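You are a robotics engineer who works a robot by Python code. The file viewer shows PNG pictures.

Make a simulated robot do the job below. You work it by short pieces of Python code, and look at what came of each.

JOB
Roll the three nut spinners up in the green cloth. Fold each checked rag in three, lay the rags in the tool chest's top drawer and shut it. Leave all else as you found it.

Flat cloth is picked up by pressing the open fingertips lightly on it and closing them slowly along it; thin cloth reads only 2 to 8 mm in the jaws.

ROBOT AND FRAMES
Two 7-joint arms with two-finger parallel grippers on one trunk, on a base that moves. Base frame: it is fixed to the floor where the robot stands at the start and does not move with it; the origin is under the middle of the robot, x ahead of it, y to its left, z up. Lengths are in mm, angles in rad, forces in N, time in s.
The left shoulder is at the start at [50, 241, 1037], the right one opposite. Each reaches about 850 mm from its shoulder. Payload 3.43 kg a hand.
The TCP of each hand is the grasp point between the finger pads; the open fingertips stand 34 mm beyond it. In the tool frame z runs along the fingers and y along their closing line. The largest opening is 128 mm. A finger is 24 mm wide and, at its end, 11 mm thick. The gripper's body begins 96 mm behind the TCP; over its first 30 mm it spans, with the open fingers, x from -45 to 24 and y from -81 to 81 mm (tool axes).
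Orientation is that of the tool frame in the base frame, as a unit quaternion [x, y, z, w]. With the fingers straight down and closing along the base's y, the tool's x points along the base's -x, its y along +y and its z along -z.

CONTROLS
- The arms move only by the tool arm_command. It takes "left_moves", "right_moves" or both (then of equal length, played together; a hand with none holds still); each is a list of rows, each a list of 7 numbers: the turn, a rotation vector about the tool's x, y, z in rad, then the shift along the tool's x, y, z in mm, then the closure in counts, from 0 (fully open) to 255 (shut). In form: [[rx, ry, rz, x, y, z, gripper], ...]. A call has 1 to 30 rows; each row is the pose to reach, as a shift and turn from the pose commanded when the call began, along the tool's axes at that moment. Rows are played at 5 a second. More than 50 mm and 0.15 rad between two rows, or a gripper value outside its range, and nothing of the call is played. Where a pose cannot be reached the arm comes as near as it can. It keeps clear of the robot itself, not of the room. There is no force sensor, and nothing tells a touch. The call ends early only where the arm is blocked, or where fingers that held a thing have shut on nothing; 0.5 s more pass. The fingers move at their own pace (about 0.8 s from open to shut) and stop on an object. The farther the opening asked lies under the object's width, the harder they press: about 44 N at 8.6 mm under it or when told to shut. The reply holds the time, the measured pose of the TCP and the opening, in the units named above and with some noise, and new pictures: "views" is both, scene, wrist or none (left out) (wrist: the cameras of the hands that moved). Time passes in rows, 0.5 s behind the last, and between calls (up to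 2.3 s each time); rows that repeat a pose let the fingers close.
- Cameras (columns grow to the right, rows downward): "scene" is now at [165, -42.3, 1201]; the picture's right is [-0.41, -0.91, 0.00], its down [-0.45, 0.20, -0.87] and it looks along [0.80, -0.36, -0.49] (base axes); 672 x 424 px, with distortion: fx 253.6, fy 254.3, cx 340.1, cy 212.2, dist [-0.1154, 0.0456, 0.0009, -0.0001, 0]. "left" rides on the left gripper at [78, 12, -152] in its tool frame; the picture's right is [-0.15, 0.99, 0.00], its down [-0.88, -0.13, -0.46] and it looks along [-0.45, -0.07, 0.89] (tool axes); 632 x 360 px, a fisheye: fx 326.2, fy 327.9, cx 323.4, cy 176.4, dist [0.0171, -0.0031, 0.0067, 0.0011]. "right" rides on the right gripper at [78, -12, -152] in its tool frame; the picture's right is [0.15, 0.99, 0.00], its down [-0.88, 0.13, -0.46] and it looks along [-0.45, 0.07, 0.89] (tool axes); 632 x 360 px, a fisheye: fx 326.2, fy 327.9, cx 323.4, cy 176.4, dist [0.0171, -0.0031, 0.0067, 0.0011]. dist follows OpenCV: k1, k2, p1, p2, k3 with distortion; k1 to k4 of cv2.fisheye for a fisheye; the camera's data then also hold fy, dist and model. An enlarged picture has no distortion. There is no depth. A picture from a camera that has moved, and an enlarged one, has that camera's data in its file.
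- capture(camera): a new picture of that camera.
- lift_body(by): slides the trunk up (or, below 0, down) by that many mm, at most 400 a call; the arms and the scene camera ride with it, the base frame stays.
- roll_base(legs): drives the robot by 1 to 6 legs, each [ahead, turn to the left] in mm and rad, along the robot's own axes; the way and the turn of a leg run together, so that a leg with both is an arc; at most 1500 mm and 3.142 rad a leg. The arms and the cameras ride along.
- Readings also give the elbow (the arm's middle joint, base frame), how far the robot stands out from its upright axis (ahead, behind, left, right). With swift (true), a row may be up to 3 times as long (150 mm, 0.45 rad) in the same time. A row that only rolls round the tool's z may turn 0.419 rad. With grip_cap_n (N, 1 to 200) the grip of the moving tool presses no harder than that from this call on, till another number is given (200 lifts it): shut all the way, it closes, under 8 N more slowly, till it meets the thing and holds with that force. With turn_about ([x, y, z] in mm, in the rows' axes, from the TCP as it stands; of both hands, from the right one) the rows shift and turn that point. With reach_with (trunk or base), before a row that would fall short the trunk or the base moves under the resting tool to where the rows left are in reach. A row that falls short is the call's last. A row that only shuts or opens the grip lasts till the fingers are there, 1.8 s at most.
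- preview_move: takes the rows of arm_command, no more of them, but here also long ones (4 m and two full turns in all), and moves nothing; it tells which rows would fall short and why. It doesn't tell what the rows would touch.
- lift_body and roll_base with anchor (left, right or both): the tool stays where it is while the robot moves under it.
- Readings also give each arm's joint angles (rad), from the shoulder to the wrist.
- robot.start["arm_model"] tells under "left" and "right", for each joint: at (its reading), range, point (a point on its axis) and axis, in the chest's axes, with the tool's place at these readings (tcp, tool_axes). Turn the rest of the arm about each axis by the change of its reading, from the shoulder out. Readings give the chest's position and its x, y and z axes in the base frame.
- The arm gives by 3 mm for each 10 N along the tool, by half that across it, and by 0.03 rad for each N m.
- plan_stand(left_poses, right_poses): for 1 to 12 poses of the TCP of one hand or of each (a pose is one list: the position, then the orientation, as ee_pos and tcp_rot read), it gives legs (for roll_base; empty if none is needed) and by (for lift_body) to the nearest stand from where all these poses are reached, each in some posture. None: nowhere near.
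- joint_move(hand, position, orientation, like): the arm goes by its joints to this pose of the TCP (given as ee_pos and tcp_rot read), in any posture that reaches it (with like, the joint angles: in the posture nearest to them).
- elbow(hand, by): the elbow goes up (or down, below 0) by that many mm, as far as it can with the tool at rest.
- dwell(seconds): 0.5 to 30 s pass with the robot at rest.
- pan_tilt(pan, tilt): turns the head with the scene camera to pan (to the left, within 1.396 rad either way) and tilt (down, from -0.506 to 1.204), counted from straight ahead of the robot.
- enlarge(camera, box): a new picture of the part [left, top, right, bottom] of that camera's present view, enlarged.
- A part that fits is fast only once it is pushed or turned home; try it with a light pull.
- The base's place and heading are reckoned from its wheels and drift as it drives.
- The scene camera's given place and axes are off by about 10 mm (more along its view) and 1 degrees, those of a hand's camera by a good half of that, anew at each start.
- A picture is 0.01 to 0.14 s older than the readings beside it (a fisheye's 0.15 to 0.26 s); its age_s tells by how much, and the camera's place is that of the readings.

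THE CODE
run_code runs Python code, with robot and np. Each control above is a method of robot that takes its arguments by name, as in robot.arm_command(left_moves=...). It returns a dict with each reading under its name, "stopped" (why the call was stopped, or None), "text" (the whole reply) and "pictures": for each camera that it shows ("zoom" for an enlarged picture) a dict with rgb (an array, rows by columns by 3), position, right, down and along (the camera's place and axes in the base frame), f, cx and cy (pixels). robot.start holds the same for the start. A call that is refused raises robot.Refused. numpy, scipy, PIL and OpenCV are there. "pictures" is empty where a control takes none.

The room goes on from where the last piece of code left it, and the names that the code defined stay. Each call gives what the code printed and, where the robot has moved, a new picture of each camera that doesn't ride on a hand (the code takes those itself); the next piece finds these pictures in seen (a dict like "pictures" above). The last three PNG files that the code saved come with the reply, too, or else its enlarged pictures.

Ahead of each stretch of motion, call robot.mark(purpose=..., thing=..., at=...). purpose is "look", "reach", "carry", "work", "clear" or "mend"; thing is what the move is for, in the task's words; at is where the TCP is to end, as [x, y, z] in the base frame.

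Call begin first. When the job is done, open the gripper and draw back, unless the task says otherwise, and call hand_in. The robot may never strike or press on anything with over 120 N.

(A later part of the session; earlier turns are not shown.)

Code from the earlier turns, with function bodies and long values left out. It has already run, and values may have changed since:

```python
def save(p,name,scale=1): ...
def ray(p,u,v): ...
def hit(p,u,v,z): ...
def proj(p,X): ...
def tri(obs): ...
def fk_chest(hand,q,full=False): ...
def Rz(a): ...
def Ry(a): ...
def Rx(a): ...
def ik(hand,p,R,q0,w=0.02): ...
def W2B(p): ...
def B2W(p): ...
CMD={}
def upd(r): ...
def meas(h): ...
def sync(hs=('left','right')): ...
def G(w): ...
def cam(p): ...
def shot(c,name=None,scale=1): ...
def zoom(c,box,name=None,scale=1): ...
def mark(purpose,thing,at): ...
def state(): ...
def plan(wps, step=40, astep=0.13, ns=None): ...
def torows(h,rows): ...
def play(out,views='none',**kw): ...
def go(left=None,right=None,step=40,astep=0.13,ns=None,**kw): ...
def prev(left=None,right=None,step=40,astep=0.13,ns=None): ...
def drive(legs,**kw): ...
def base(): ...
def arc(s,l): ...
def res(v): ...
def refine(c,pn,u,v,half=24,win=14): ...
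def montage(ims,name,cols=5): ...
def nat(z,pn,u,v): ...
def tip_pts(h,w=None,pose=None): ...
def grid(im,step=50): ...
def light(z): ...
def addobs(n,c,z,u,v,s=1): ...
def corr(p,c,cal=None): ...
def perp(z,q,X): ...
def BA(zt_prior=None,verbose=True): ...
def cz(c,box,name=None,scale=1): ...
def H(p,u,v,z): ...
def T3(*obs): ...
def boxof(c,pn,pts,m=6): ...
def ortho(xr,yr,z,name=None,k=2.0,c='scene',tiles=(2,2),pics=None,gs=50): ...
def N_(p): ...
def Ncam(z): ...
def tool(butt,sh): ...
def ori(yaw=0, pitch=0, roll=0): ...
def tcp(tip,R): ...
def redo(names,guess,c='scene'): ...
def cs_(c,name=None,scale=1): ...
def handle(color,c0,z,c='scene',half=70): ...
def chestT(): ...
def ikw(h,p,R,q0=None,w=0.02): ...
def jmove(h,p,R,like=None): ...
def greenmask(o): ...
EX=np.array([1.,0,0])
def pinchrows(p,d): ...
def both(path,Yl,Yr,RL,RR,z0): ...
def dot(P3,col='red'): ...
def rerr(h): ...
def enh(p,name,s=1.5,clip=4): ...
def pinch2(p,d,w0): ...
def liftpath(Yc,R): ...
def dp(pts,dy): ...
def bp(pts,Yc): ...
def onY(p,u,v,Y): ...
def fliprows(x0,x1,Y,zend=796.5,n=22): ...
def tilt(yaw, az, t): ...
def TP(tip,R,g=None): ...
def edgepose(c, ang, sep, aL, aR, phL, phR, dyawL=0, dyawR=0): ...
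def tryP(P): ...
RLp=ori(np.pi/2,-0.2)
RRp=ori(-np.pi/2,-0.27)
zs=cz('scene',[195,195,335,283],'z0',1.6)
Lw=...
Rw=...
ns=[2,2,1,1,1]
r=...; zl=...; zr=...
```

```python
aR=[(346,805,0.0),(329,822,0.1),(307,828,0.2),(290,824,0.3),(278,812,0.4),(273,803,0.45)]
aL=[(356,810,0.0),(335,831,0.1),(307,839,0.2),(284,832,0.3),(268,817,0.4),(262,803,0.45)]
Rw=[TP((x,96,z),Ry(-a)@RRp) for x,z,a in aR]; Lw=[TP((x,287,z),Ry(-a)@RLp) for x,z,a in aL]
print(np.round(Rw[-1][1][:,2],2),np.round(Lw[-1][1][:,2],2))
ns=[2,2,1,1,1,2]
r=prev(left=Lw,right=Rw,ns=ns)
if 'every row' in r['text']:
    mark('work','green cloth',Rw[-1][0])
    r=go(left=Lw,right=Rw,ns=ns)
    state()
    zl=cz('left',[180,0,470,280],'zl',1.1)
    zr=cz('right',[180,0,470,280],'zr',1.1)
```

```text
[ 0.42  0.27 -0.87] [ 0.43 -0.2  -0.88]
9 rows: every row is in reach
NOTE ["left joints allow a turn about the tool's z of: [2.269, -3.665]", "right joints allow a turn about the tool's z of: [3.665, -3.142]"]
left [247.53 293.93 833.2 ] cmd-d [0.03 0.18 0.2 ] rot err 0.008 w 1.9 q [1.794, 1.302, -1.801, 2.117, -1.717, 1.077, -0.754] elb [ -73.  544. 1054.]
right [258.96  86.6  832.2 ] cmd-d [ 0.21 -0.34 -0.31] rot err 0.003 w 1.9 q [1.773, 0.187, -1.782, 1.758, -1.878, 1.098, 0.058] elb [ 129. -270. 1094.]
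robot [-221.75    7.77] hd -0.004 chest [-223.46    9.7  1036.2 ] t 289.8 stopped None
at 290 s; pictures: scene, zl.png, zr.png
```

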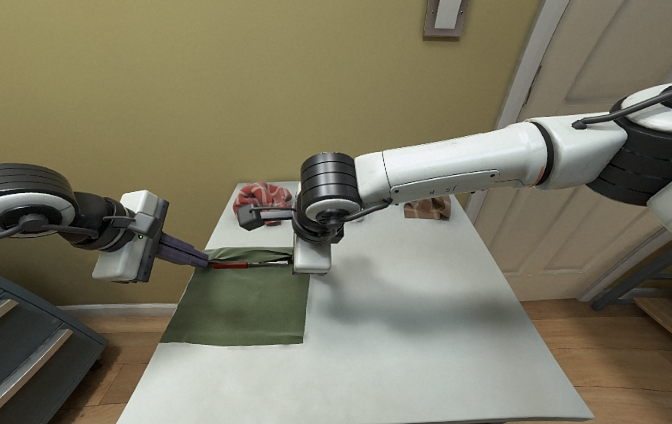

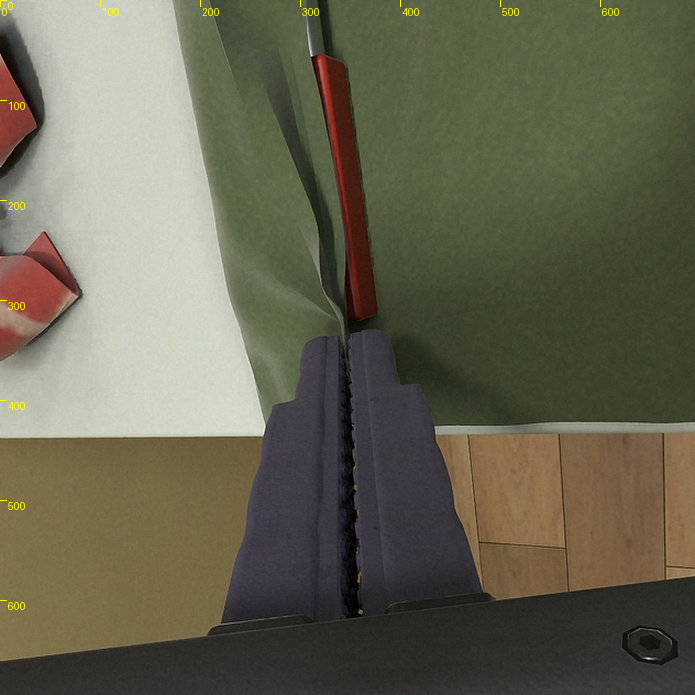

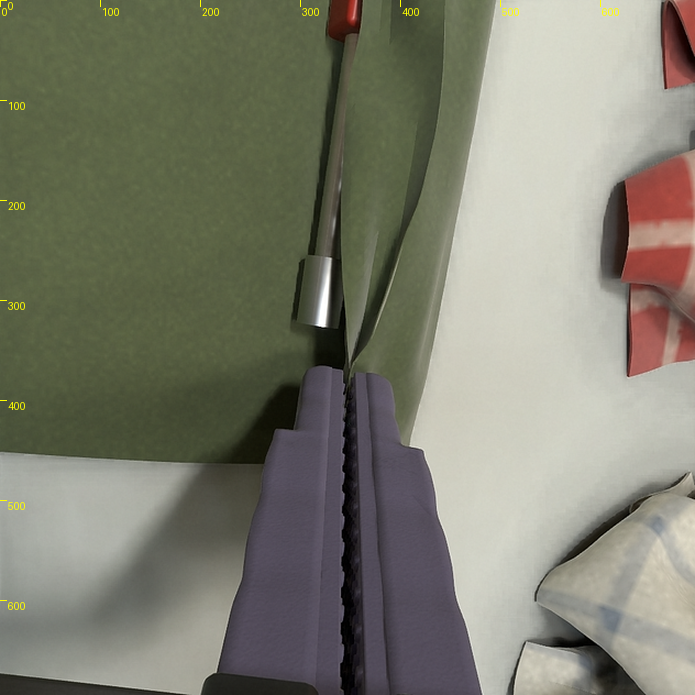

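```python
zs=cz('scene',[185,225,325,290],'z0',1.7)
print(np.round(H(zl,228,240,790),1),np.round(H(zl,200,100,790),1),np.round(H(zr,440,290,790),1),np.round(H(zr,475,100,790),1))
print('red near bottom',np.round(H(zl,377,315,781),1),np.round(H(zr,300,322,788),1))
```

```text
[307.2 244.3 790. ] [307.8 202.4 790. ] [309.8 136.3 790. ] [310.4 194.2 790. ]
red near bottom [262.  274.2 781. ] [262.7 119.9 788. ]
at 290 s; pictures: z0.png
```

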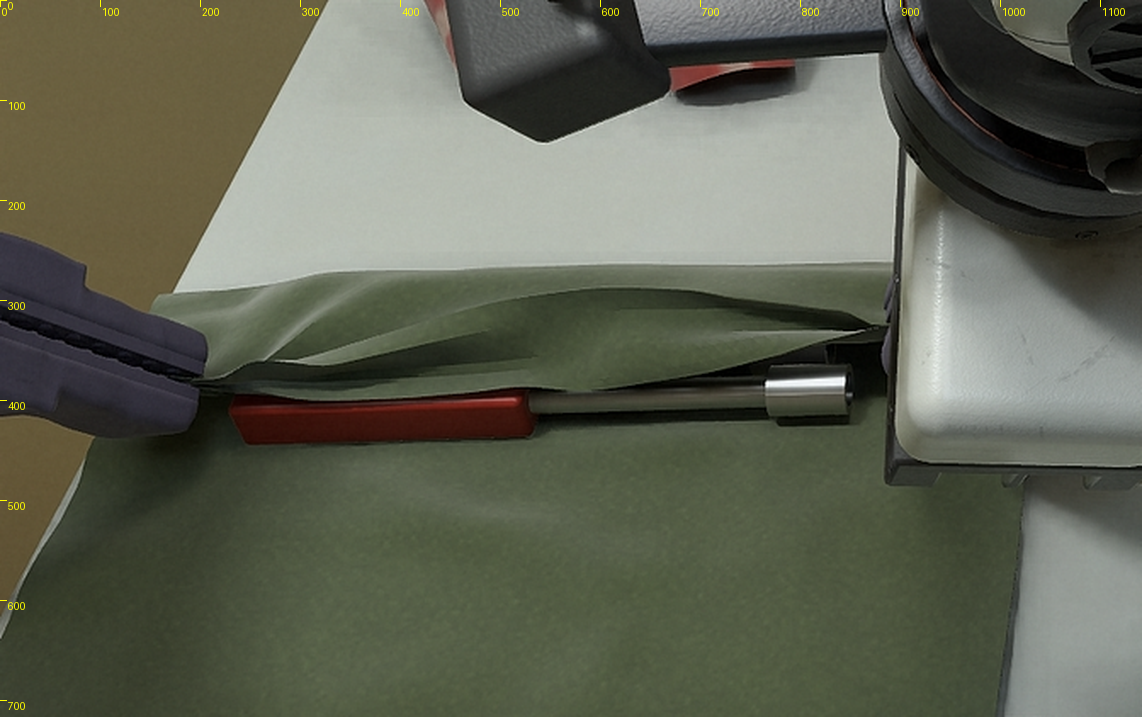

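```python
RL5=Ry(-0.55)@RLp; RR5=Ry(-0.55)@RRp
RRn=ori(-np.pi/2,-0.2)
Lw=[TP((256,288,796),RL5,255),TP((255,288,798),RL5,G(16)),TP((255,288,798),RL5,G(16)),TP((238,296,822),RL5,G(20)),TP((180,292,835),Ry(-0.2)@RLp,G(22)),TP((126,288,812),RLp,G(22))]
Rw=[TP((265,96,797),RR5,255),TP((264,96,799),RR5,G(16)),TP((264,96,799),RR5,G(16)),TP((247,88,823),RR5,G(20)),TP((185,94,835),Ry(-0.2)@RRn,G(22)),TP((122,98,812),RRn,G(22))]
ns=[2,1,1,2,3,3]
r=prev(left=Lw,right=Rw,ns=ns)
if 'every row' in r['text']:
    mark('work','green cloth',Rw[0][0])
    r=go(left=Lw[:3],right=Rw[:3],ns=ns[:3])
    mark('reach','green cloth',Rw[-1][0])
    r=go(left=Lw[3:],right=Rw[3:],ns=ns[3:])
    state()
```

```text
12 rows: every row is in reach
NOTE ["left joints allow a turn about the tool's z of: [2.269, -3.665]", "right joints allow a turn about the tool's z of: [3.491, -3.491]"]
NOTE ["left joints allow a turn about the tool's z of: [2.269, -3.665]", "right joints allow a turn about the tool's z of: [2.967, -2.967]"]
left [125.8  294.57 845.7 ] cmd-d [-0.2  -0.18  0.38] rot err 0.003 w 22.8 q [1.822, 1.36, -1.698, 2.189, -1.323, 1.489, -0.74] elb [ -91.  549. 1055.]
right [121.41  91.41 845.2 ] cmd-d [-0.59  0.17 -0.12] rot err 0.004 w 22.8 q [1.756, 0.14, -1.616, 1.82, -1.422, 1.309, 0.103] elb [ 130. -255. 1092.]
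robot [-221.75    7.77] hd -0.004 chest [-223.56    9.69 1036.3 ] t 293.1 stopped None
at 293 s; pictures: scene
```

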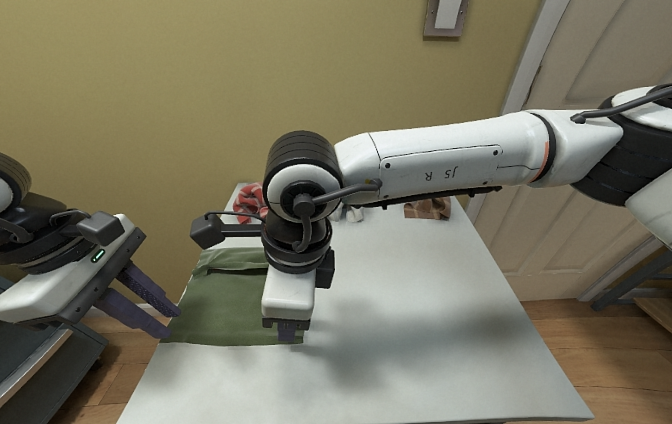

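```python
zl=cz('left',[0,0,470,280],'zl',1.5)
zr=cz('right',[180,0,632,280],'zr',1.5)
zs=cz('scene',[140,225,340,360],'z0',1.5)
```

```text
at 293 s; pictures: zl.png, zr.png, z0.png
```

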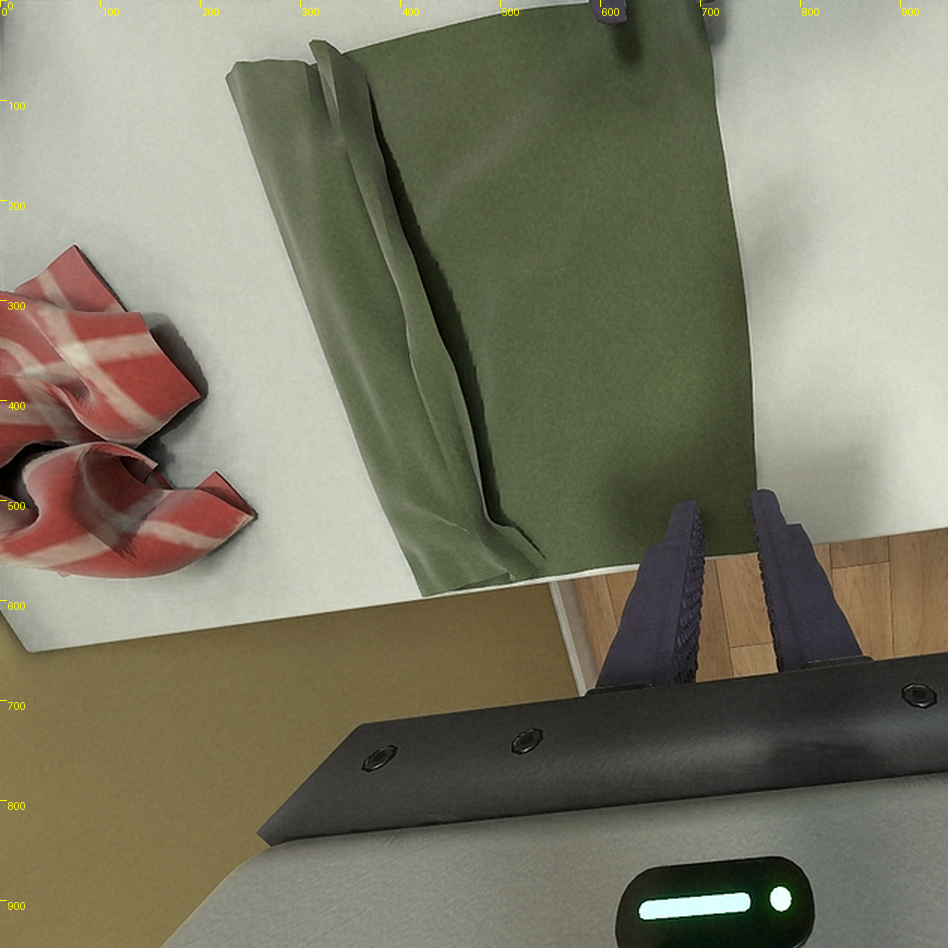

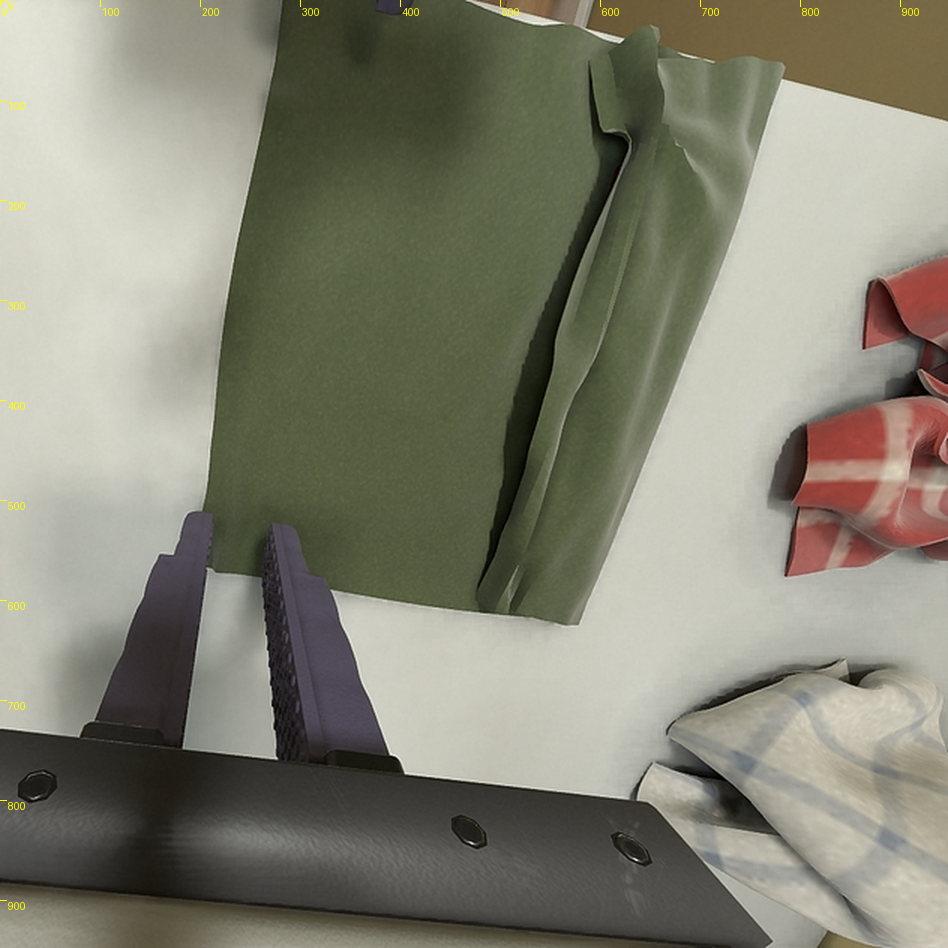

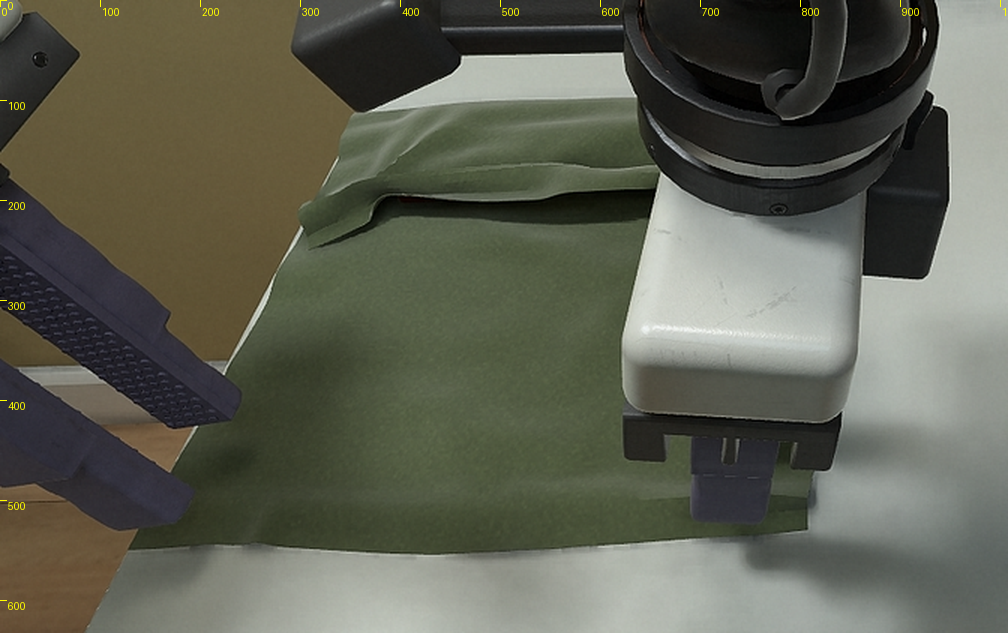

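```python
for u,v in[(130,549),(200,545),(260,546),(430,554),(690,539),(750,534),(807,529)]: print('s',np.round(H(zs,u,v,781.5),1))
for u,v in[(755,485),(753,430),(712,60),(705,20)]: print('l',np.round(H(zl,u,v,781.5),1))
for u,v in[(206,505),(210,460),(275,50),(280,10)]: print('r',np.round(H(zr,u,v,781.5),1))
print('flap edge',[np.round(H(zl,u,v,797),1) for u,v in[(372,90),(400,230),(455,370),(487,515)]],np.round(H(zl,545,558,783),1))
print('far',[np.round(H(zr,u,v,792),1) for u,v in[(578,624),(655,430),(720,255),(784,65)]])
```

```text
s [112.2 311.1 781.5]
s [112.7 287.3 781.5]
s [111.7 266.1 781.5]
s [107.  205.8 781.5]
s [108.9 116.4 781.5]
s [109.9  95.6 781.5]
s [110.9  75.8 781.5]
l [110.4 277.4 781.5]
l [107.9 250.3 781.5]
l [106.  105.5 781.5]
l [106.8  92.9 781.5]
r [105.5 109.6 781.5]
r [104.7 130.7 781.5]
r [108.9 283.9 781.5]
r [108.7 295.7 781.5]
flap edge [array([239.6, 102.5, 797. ]), array([245.5, 148.5, 797. ]), array([239.9, 204.2, 797. ]), array([245.7, 270.9, 797. ])] [229.6 299.7 783. ]
far [array([299.1,  78.9, 792. ]), array([300.5, 173.9, 792. ]), array([299.7, 242.9, 792. ]), array([296.5, 304.5, 792. ])]
at 293 s; pictures: none, as the robot has not moved
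```

```python
pl=tcp((124,288,782),RLp); pr=tcp((120,98,782),RRn)
Lw=[(pl+[0,0,10],RLp,G(22)),(pl,RLp,G(22))]+pinch2(pl,EX,22)
Rw=[(pr+[0,0,10],RRn,G(22)),(pr,RRn,G(22))]+pinch2(pr,EX,22)
ns=[1,2]+[1]*5
r=prev(left=Lw,right=Rw,ns=ns)
if 'every row' in r['text']:
    mark('reach','green cloth',pr)
    r=go(left=Lw,right=Rw,ns=ns)
    state()
    zl=cz('left',[180,20,470,280],'zl',1.1)
    zr=cz('right',[180,20,470,280],'zr',1.1)
```

```text
8 rows: every row is in reach
NOTE ["left joints allow a turn about the tool's z of: [2.094, -3.665]", "right joints allow a turn about the tool's z of: [2.967, -2.967]"]
left [132.02 294.72 816.7 ] cmd-d [-0.48 -0.03  1.38] rot err 0.003 w 1.5 q [1.813, 1.347, -1.798, 2.175, -1.382, 1.4, -0.763] elb [ -86.  549. 1053.]
right [127.45  91.34 816.5 ] cmd-d [-1.05  0.1   1.18] rot err 0.010 w 1.5 q [1.717, 0.14, -1.677, 1.815, -1.473, 1.25, 0.089] elb [ 132. -256. 1080.]
robot [-221.75    7.77] hd -0.004 chest [-224.05    9.54 1036.6 ] t 294.8 stopped None
at 295 s; pictures: scene, zl.png, zr.png
```

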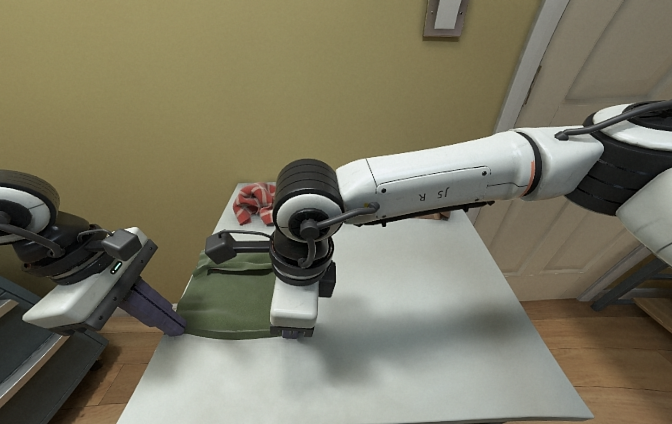

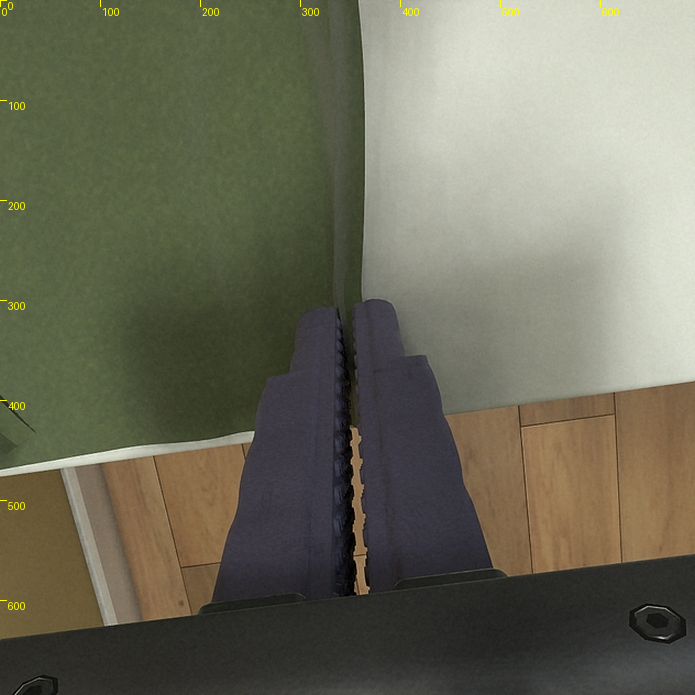

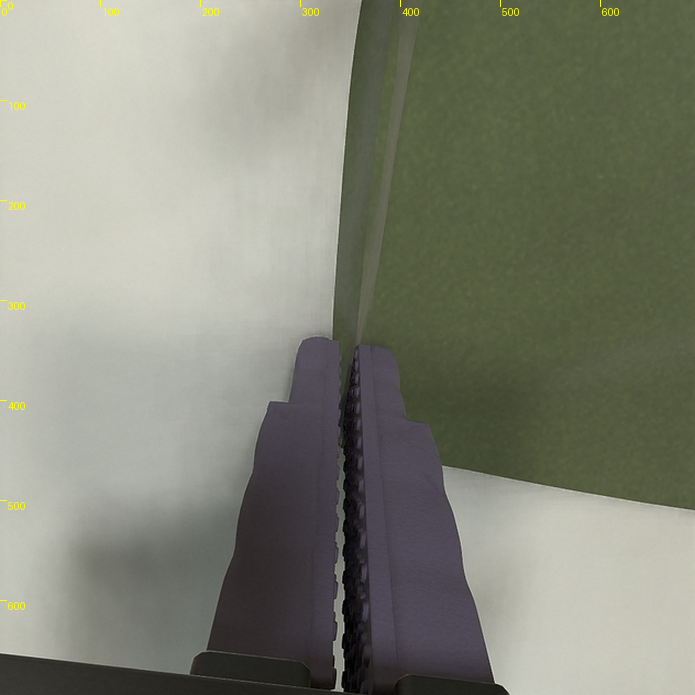

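```python
path=[(143,812),(178,858),(235,886),(292,880),(332,847),(348,812),(351,793)]
Lw=[TP((x,288,z),RLp) for x,z in path]
Rw=[TP((x+(3 if x>300 else -2),98,z),ori(-np.pi/2,-0.2-0.06*min(1,i/4))) for i,(x,z) in enumerate(path)]
ns=[2,2,2,2,2,2,2]
r=prev(left=Lw,right=Rw,ns=ns)
if 'every row' in r['text']:
    mark('work','green cloth',Rw[-1][0])
    r=go(left=Lw,right=Rw,ns=ns)
    state()
```

```text
14 rows: every row is in reach
NOTE ["left joints allow a turn about the tool's z of: [1.745, -4.363]", "right joints allow a turn about the tool's z of: [3.84, -2.094]"]
left [350.91 294.69 826.9 ] cmd-d [-0.09 -0.07  0.58] rot err 0.003 w 1.5 q [1.709, 0.737, -1.749, 1.161, -1.258, 1.454, -1.173] elb [  68.  444. 1066.]
right [353.78  89.37 825.3 ] cmd-d [-0.22  0.11 -0.56] rot err 0.008 w 1.5 q [1.609, -0.129, -1.587, 0.675, -1.354, 1.403, -0.784] elb [ 131. -172. 1048.]
robot [-221.75    7.77] hd -0.004 chest [-223.66    9.68 1036.3 ] t 298.1 stopped None
at 298 s; pictures: scene
```

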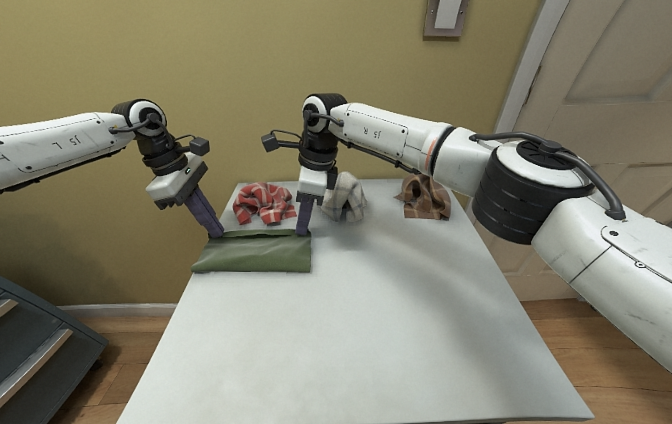

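```python
zl=cz('left',[180,0,560,280],'zl',1.2)
zr=cz('right',[90,0,470,280],'zr',1.2)
zs=cz('scene',[185,205,325,293],'z0',1.6)
```

```text
at 298 s; pictures: zl.png, zr.png, z0.png
```

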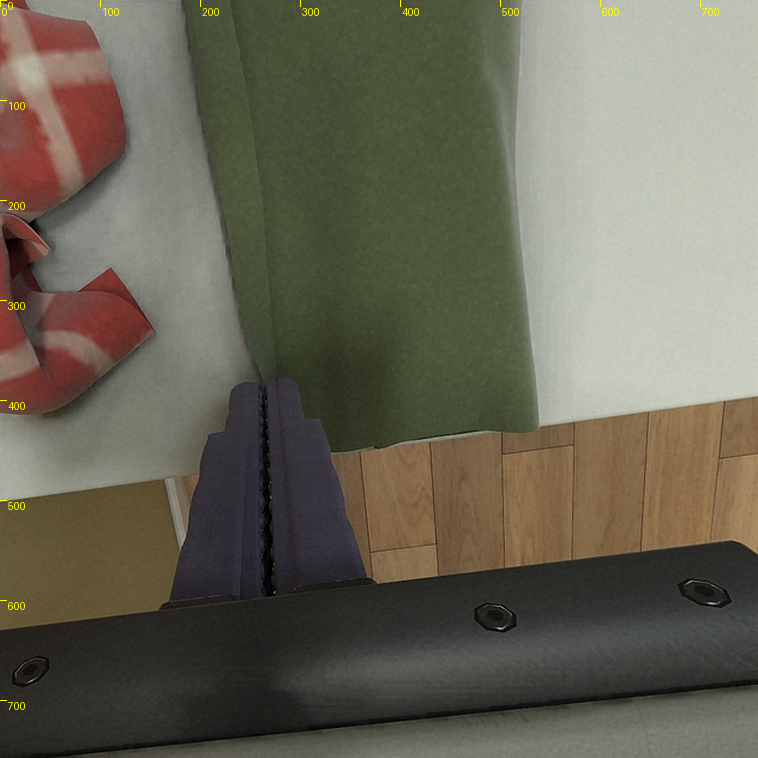

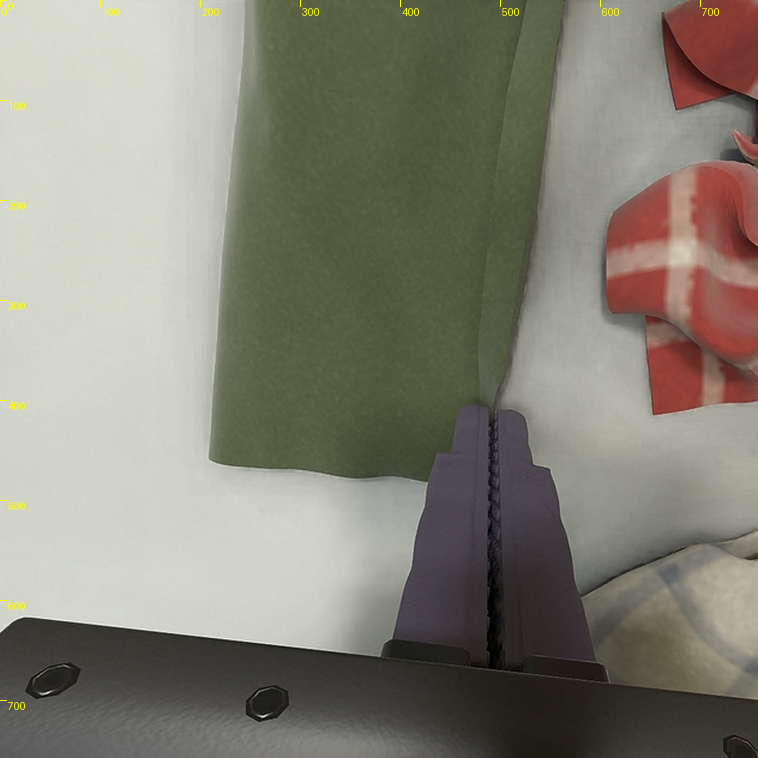

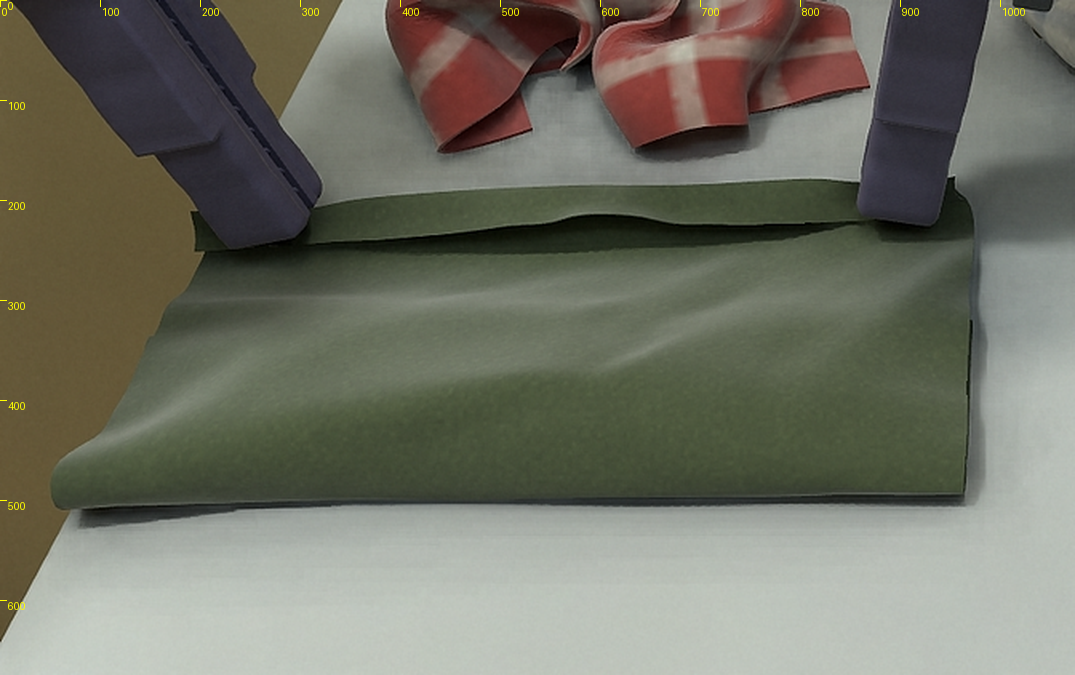

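```python
print('near fold L',[np.round(H(zl,u,v,791),1) for u,v in[(538,425),(525,300),(517,180),(521,20)]])
print('near fold R',[np.round(H(zr,u,v,791),1) for u,v in[(209,455),(222,300),(236,150),(246,10)]])
print('hem',[np.round(H(zr,u,v,795),1) for u,v in[(525,300),(545,150),(565,10)]])
print(T3((zr,209,460),(zs,965,493)))
```

```text
near fold L [array([248.1, 310.3, 791. ]), array([252.8, 262.6, 791. ]), array([255.2, 222.7, 791. ]), array([253.5, 177. , 791. ])]
near fold R [array([249. ,  76.3, 791. ]), array([251.8, 134.2, 791. ]), array([254.7, 183.8, 791. ]), array([256.1, 224.9, 791. ])]
hem [array([359.4, 150.7, 795. ]), array([358. , 199.5, 795. ]), array([357.2, 240.2, 795. ])]
(array([247.05,  72.27, 786.39]), [0.7, 0.7])
at 298 s; pictures: none, as the robot has not moved
```

```python
RV=ori(np.pi/2)
RRc=CMD['right'][1]
Lw=[TP((352,288,792),RLp,G(18)),TP((352,288,792),RLp,G(18)),TP((350,290,822),RLp,G(24)),TP((305,245,838),ori(np.pi/2,-0.07),G(50)),TP((280,219,822),RV,G(64))]
Rw=[TP((355,98,792),RRc,G(18)),TP((355,98,792),RRc,G(18)),TP((352,88,822),RRc,G(24)),TP((320,20,850),RRc,G(24)),TP((290,-40,850),RRc,G(24))]
ns=[1,1,2,2,3]
r=prev(left=Lw,right=Rw,ns=ns)
if 'every row' in r['text']:
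    mark('clear','green cloth',Rw[2][0])
    r=go(left=Lw[:3],right=Rw[:3],ns=ns[:3])
    mark('reach','green cloth roll',Lw[-1][0])
    r=go(left=Lw[3:],right=Rw[3:],ns=ns[3:])
    state()
```

```text
9 rows: every row is in reach
NOTE ["left joints allow a turn about the tool's z of: [1.745, -4.363]", "right joints allow a turn about the tool's z of: [3.84, -2.269]"]
NOTE ["left joints allow a turn about the tool's z of: [2.269, -3.84]", "right joints allow a turn about the tool's z of: [4.014, -2.443]"]
left [279.25 219.43 856.5 ] cmd-d [-0.75  0.43  0.5 ] rot err 0.006 w 63.5 q [1.84, 0.7, -1.78, 1.587, -1.367, 1.531, -0.712] elb [  69.  435. 1100.]
right [290.23 -48.99 882.7 ] cmd-d [ 0.23 -0.25 -0.16] rot err 0.006 w 24.3 q [1.719, 0.456, -1.557, 1.443, -1.307, 1.442, -0.583] elb [ 110. -350. 1080.]
robot [-221.75    7.77] hd -0.004 chest [-223.58    9.89 1037.2 ] t 300.9 stopped None
at 301 s; pictures: scene
```

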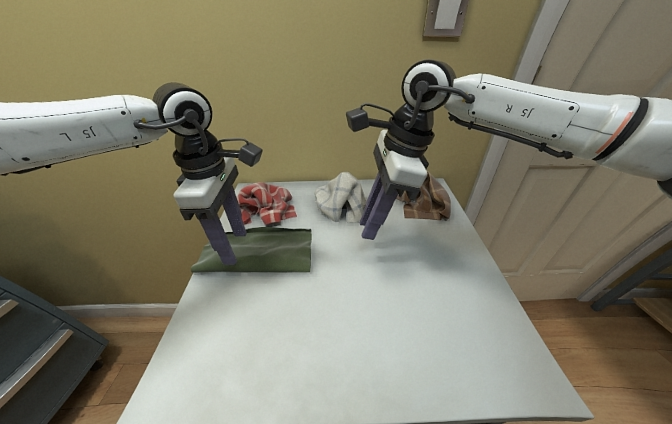

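```python
zl=cz('left',[140,0,510,300],'zl',1.2)
zr=cz('right',[180,0,400,130],'zr',1.4)
zs=cz('scene',[185,205,325,293],'z0',1.6)
```

```text
at 301 s; pictures: zl.png, zr.png, z0.png
```

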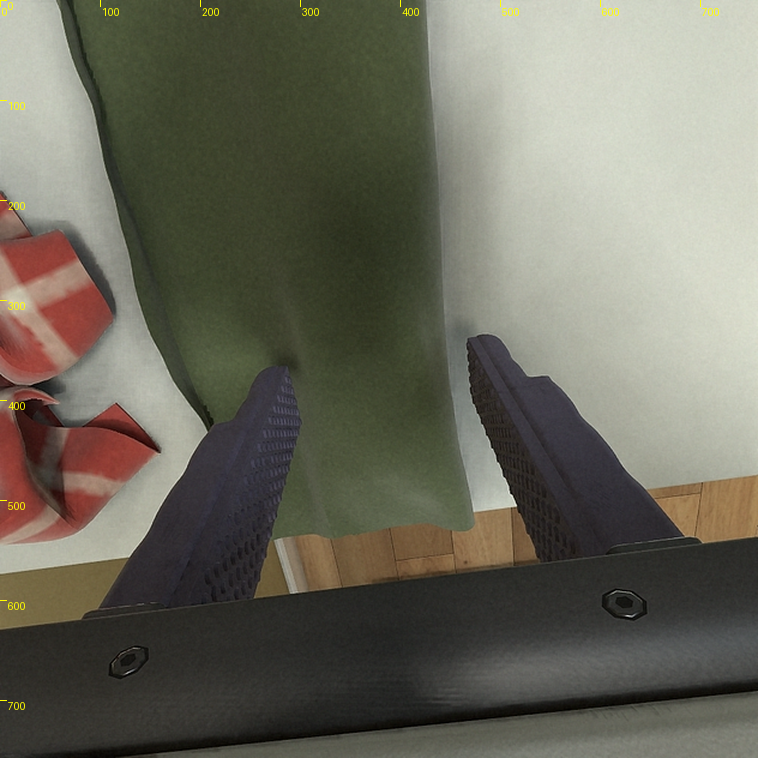

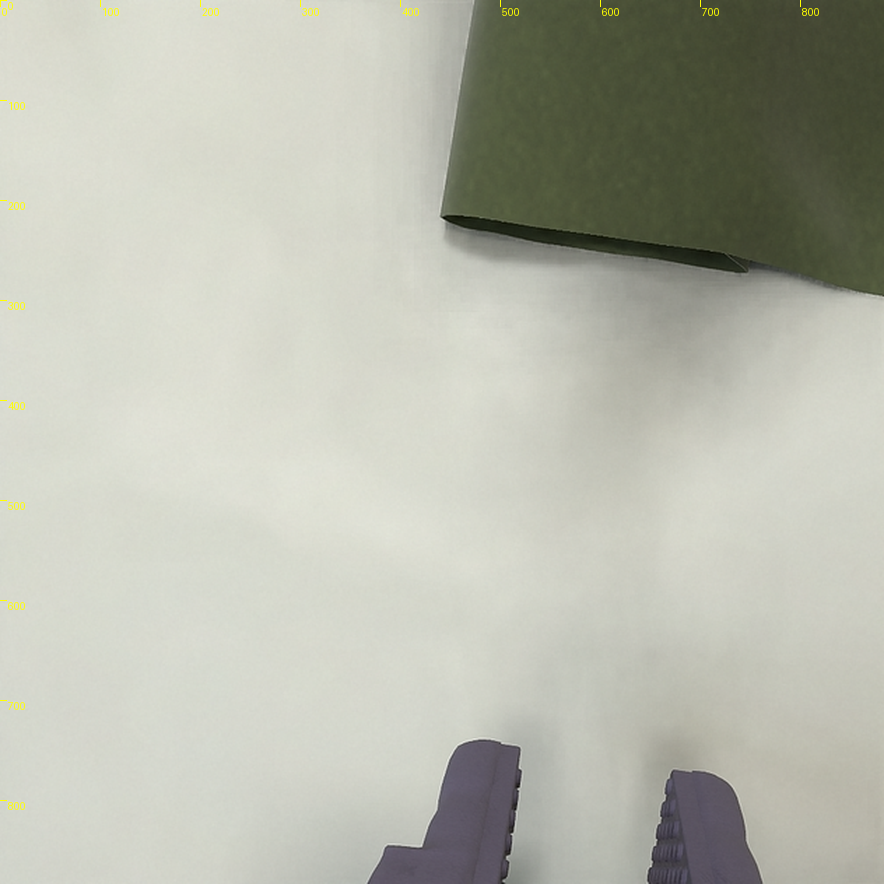

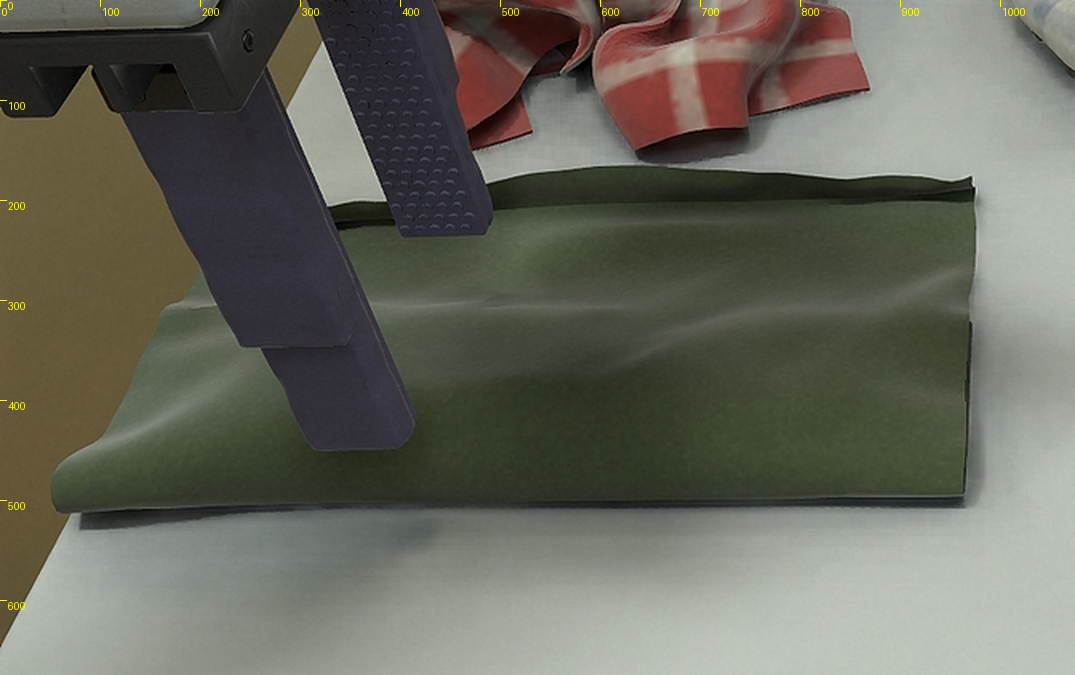

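```python
print('far bight right end',np.round(H(zr,746,271,785),1),np.round(H(zr,728,254,795),1),'near',np.round(H(zr,442,216,792),1))
print('near fold',[np.round(H(zl,u,v,790),1) for u,v in[(473,520),(455,420),(442,310),(436,180),(427,20)]])
print('ridge',[np.round(H(zl,u,v,799),1) for u,v in[(325,530),(310,460),(285,320)]])
print('hem',[np.round(H(zl,u,v,790),1) for u,v in[(205,420),(150,320),(105,170),(62,10)]])
```

```text
far bight right end [310.2  71.8 785. ] [304.8  71.1 795. ] near [247.1  69.5 792. ]
near fold [array([247.7, 310.9, 790. ]), array([251.6, 255.3, 790. ]), array([252.5, 205.7, 790. ]), array([250. , 158.6, 790. ]), array([248. , 112.3, 790. ])]
ridge [array([318.5, 298.9, 799. ]), array([317.4, 260.3, 799. ]), array([313.7, 197.6, 799. ])]
hem [array([361. , 237.9, 790. ]), array([369.4, 191.2, 790. ]), array([366.4, 136.9, 790. ]), array([362.2,  91.6, 790. ])]
at 301 s; pictures: none, as the robot has not moved
```

```python
Lw=[TP((283,219,802),RV,G(73)),TP((283,219,783),RV,G(73))]
mark('reach','green cloth roll',Lw[-1][0])
r=go(left=Lw+[(None,None,G(60)),(None,None,255)],ns=[2,2,1,1],grip_cap_n=32)
state()
```

```text
NOTE ["left joints allow a turn about the tool's z of: [2.269, -3.84]"]
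left [282.88 219.4  818.  ] cmd-d [-0.12  0.4   1.  ] rot err 0.004 w 47.1 q [1.794, 0.689, -1.834, 1.581, -1.396, 1.449, -0.716] elb [  73.  433. 1087.]
right [290.09 -48.6  882.7 ] cmd-d [ 0.09  0.14 -0.16] rot err 0.005 w 24.3 q [1.721, 0.452, -1.557, 1.44, -1.306, 1.445, -0.583] elb [ 110. -350. 1079.]
robot [-221.75    7.77] hd -0.004 chest [-223.67    9.78 1035.8 ] t 303.6 stopped None
at 304 s; pictures: scene
```

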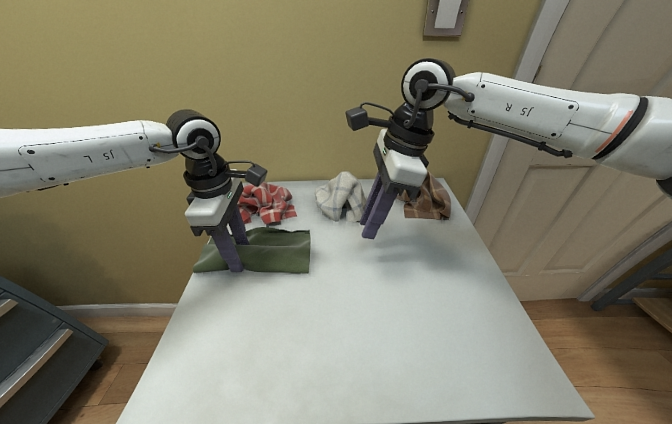

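```python
zl=cz('left',[140,0,510,300],'zl',1.2)
zr=cz('right',[200,0,460,130],'zr',1.4)
zs=cz('scene',[185,205,325,293],'z0',1.6)
```

```text
at 304 s; pictures: zl.png, zr.png, z0.png
```

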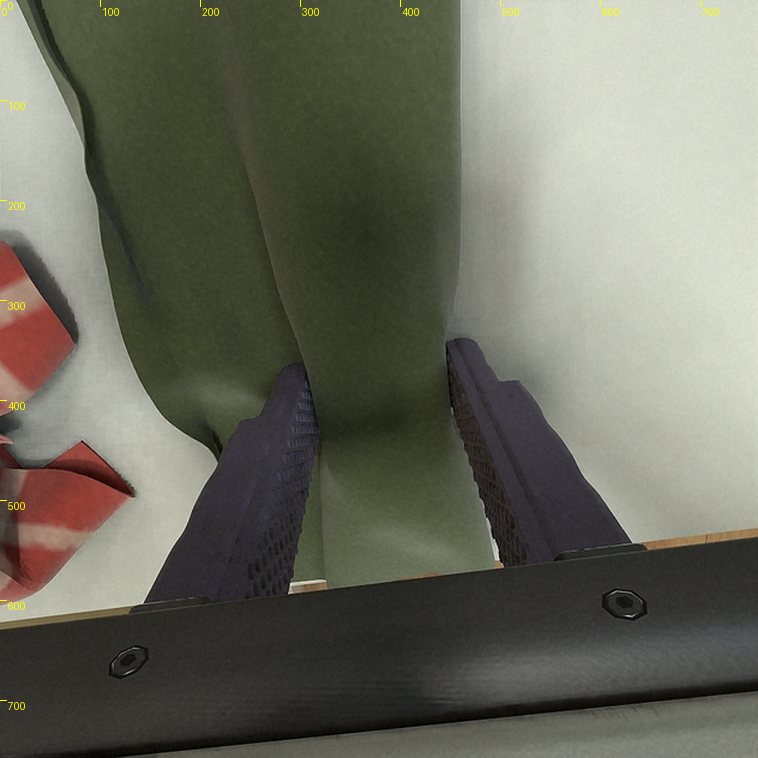

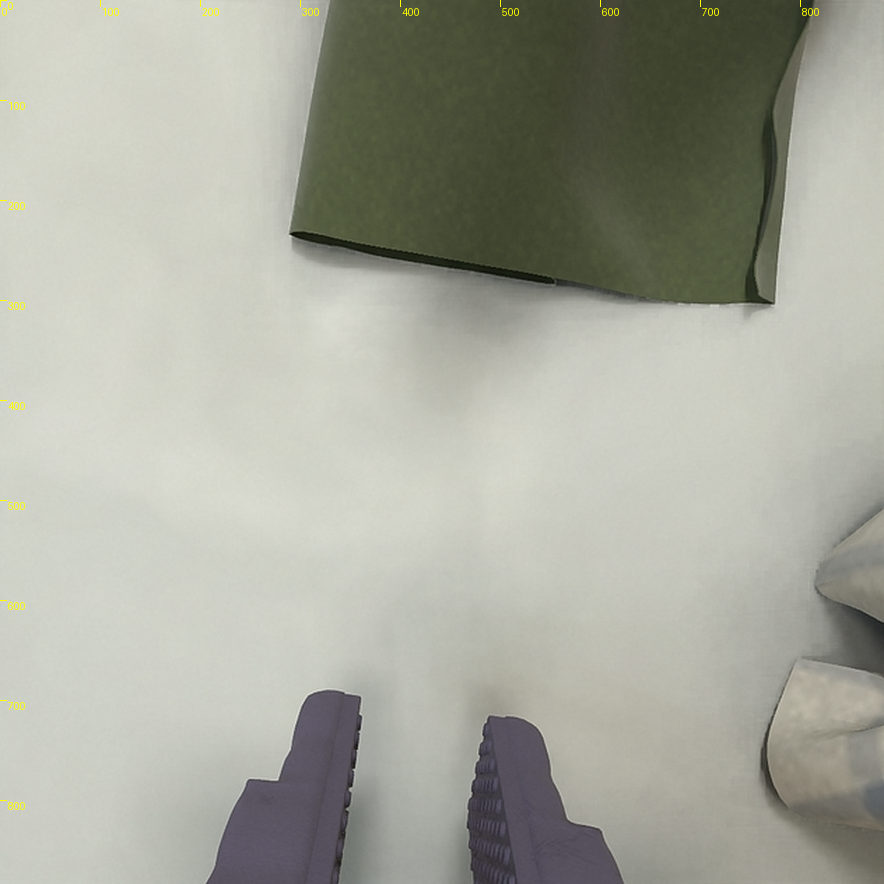

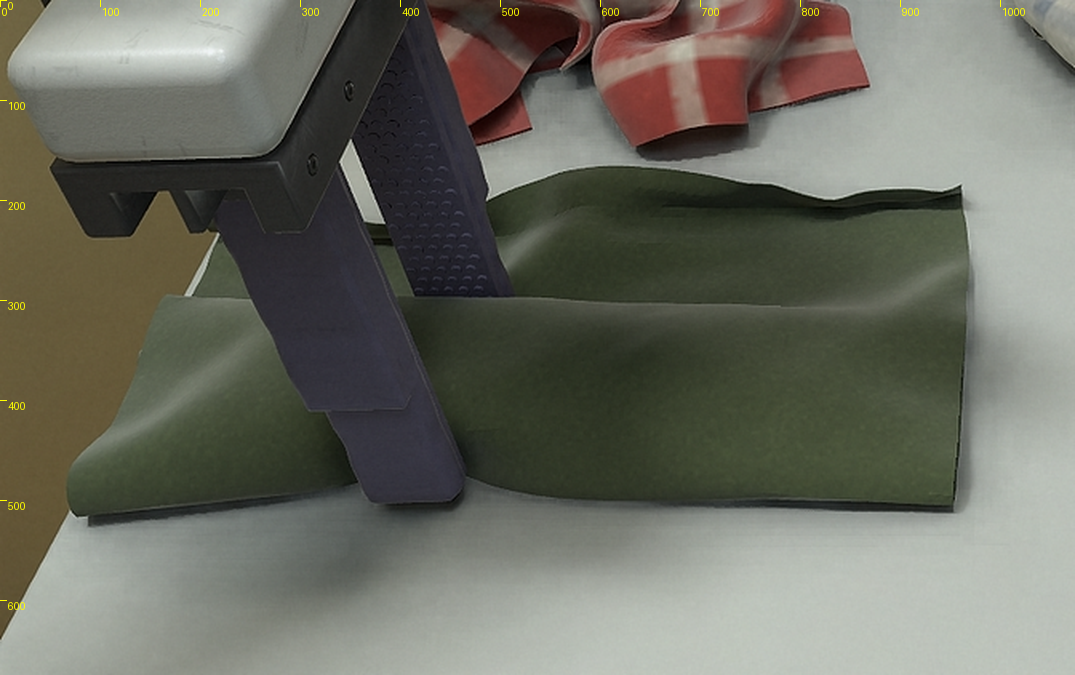

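```python
Lw=[TP((283,219,792),RV),TP((282,219,812),Ry(0.08)@RV)]
mark('work','green cloth roll',Lw[-1][0])
r=go(left=Lw,ns=[2,2])
state()
zl=cz('left',[140,0,510,300],'zl',1.2)
zr=cz('right',[200,0,460,130],'zr',1.4)
zs=cz('scene',[175,195,325,293],'z0',1.6)
```

```text
NOTE ["left joints allow a turn about the tool's z of: [2.094, -4.014]", 'stopped in row 4 (left hand): the held thing left the tool; the commanded pose is now the measured one']
STOPPED stopped in row 4 (left hand): the held thing left the tool; the commanded pose is now the measured one
left [284.35 218.75 846.3 ] cmd-d [0. 0. 0.] rot err 0.000 w 27.4 q [1.82, 0.642, -1.805, 1.466, -1.304, 1.566, -0.78] elb [  80.  420. 1095.]
right [289.99 -48.61 882.7 ] cmd-d [-0.01  0.13 -0.16] rot err 0.005 w 24.3 q [1.721, 0.452, -1.557, 1.44, -1.306, 1.445, -0.583] elb [ 110. -350. 1079.]
robot [-221.75    7.77] hd -0.004 chest [-223.67    9.78 1035.8 ] t 305.0 stopped stopped in row 4 (left hand): the held thing left the tool; the commanded pose is now the measured one
at 306 s; pictures: scene, zl.png, zr.png, z0.png
```

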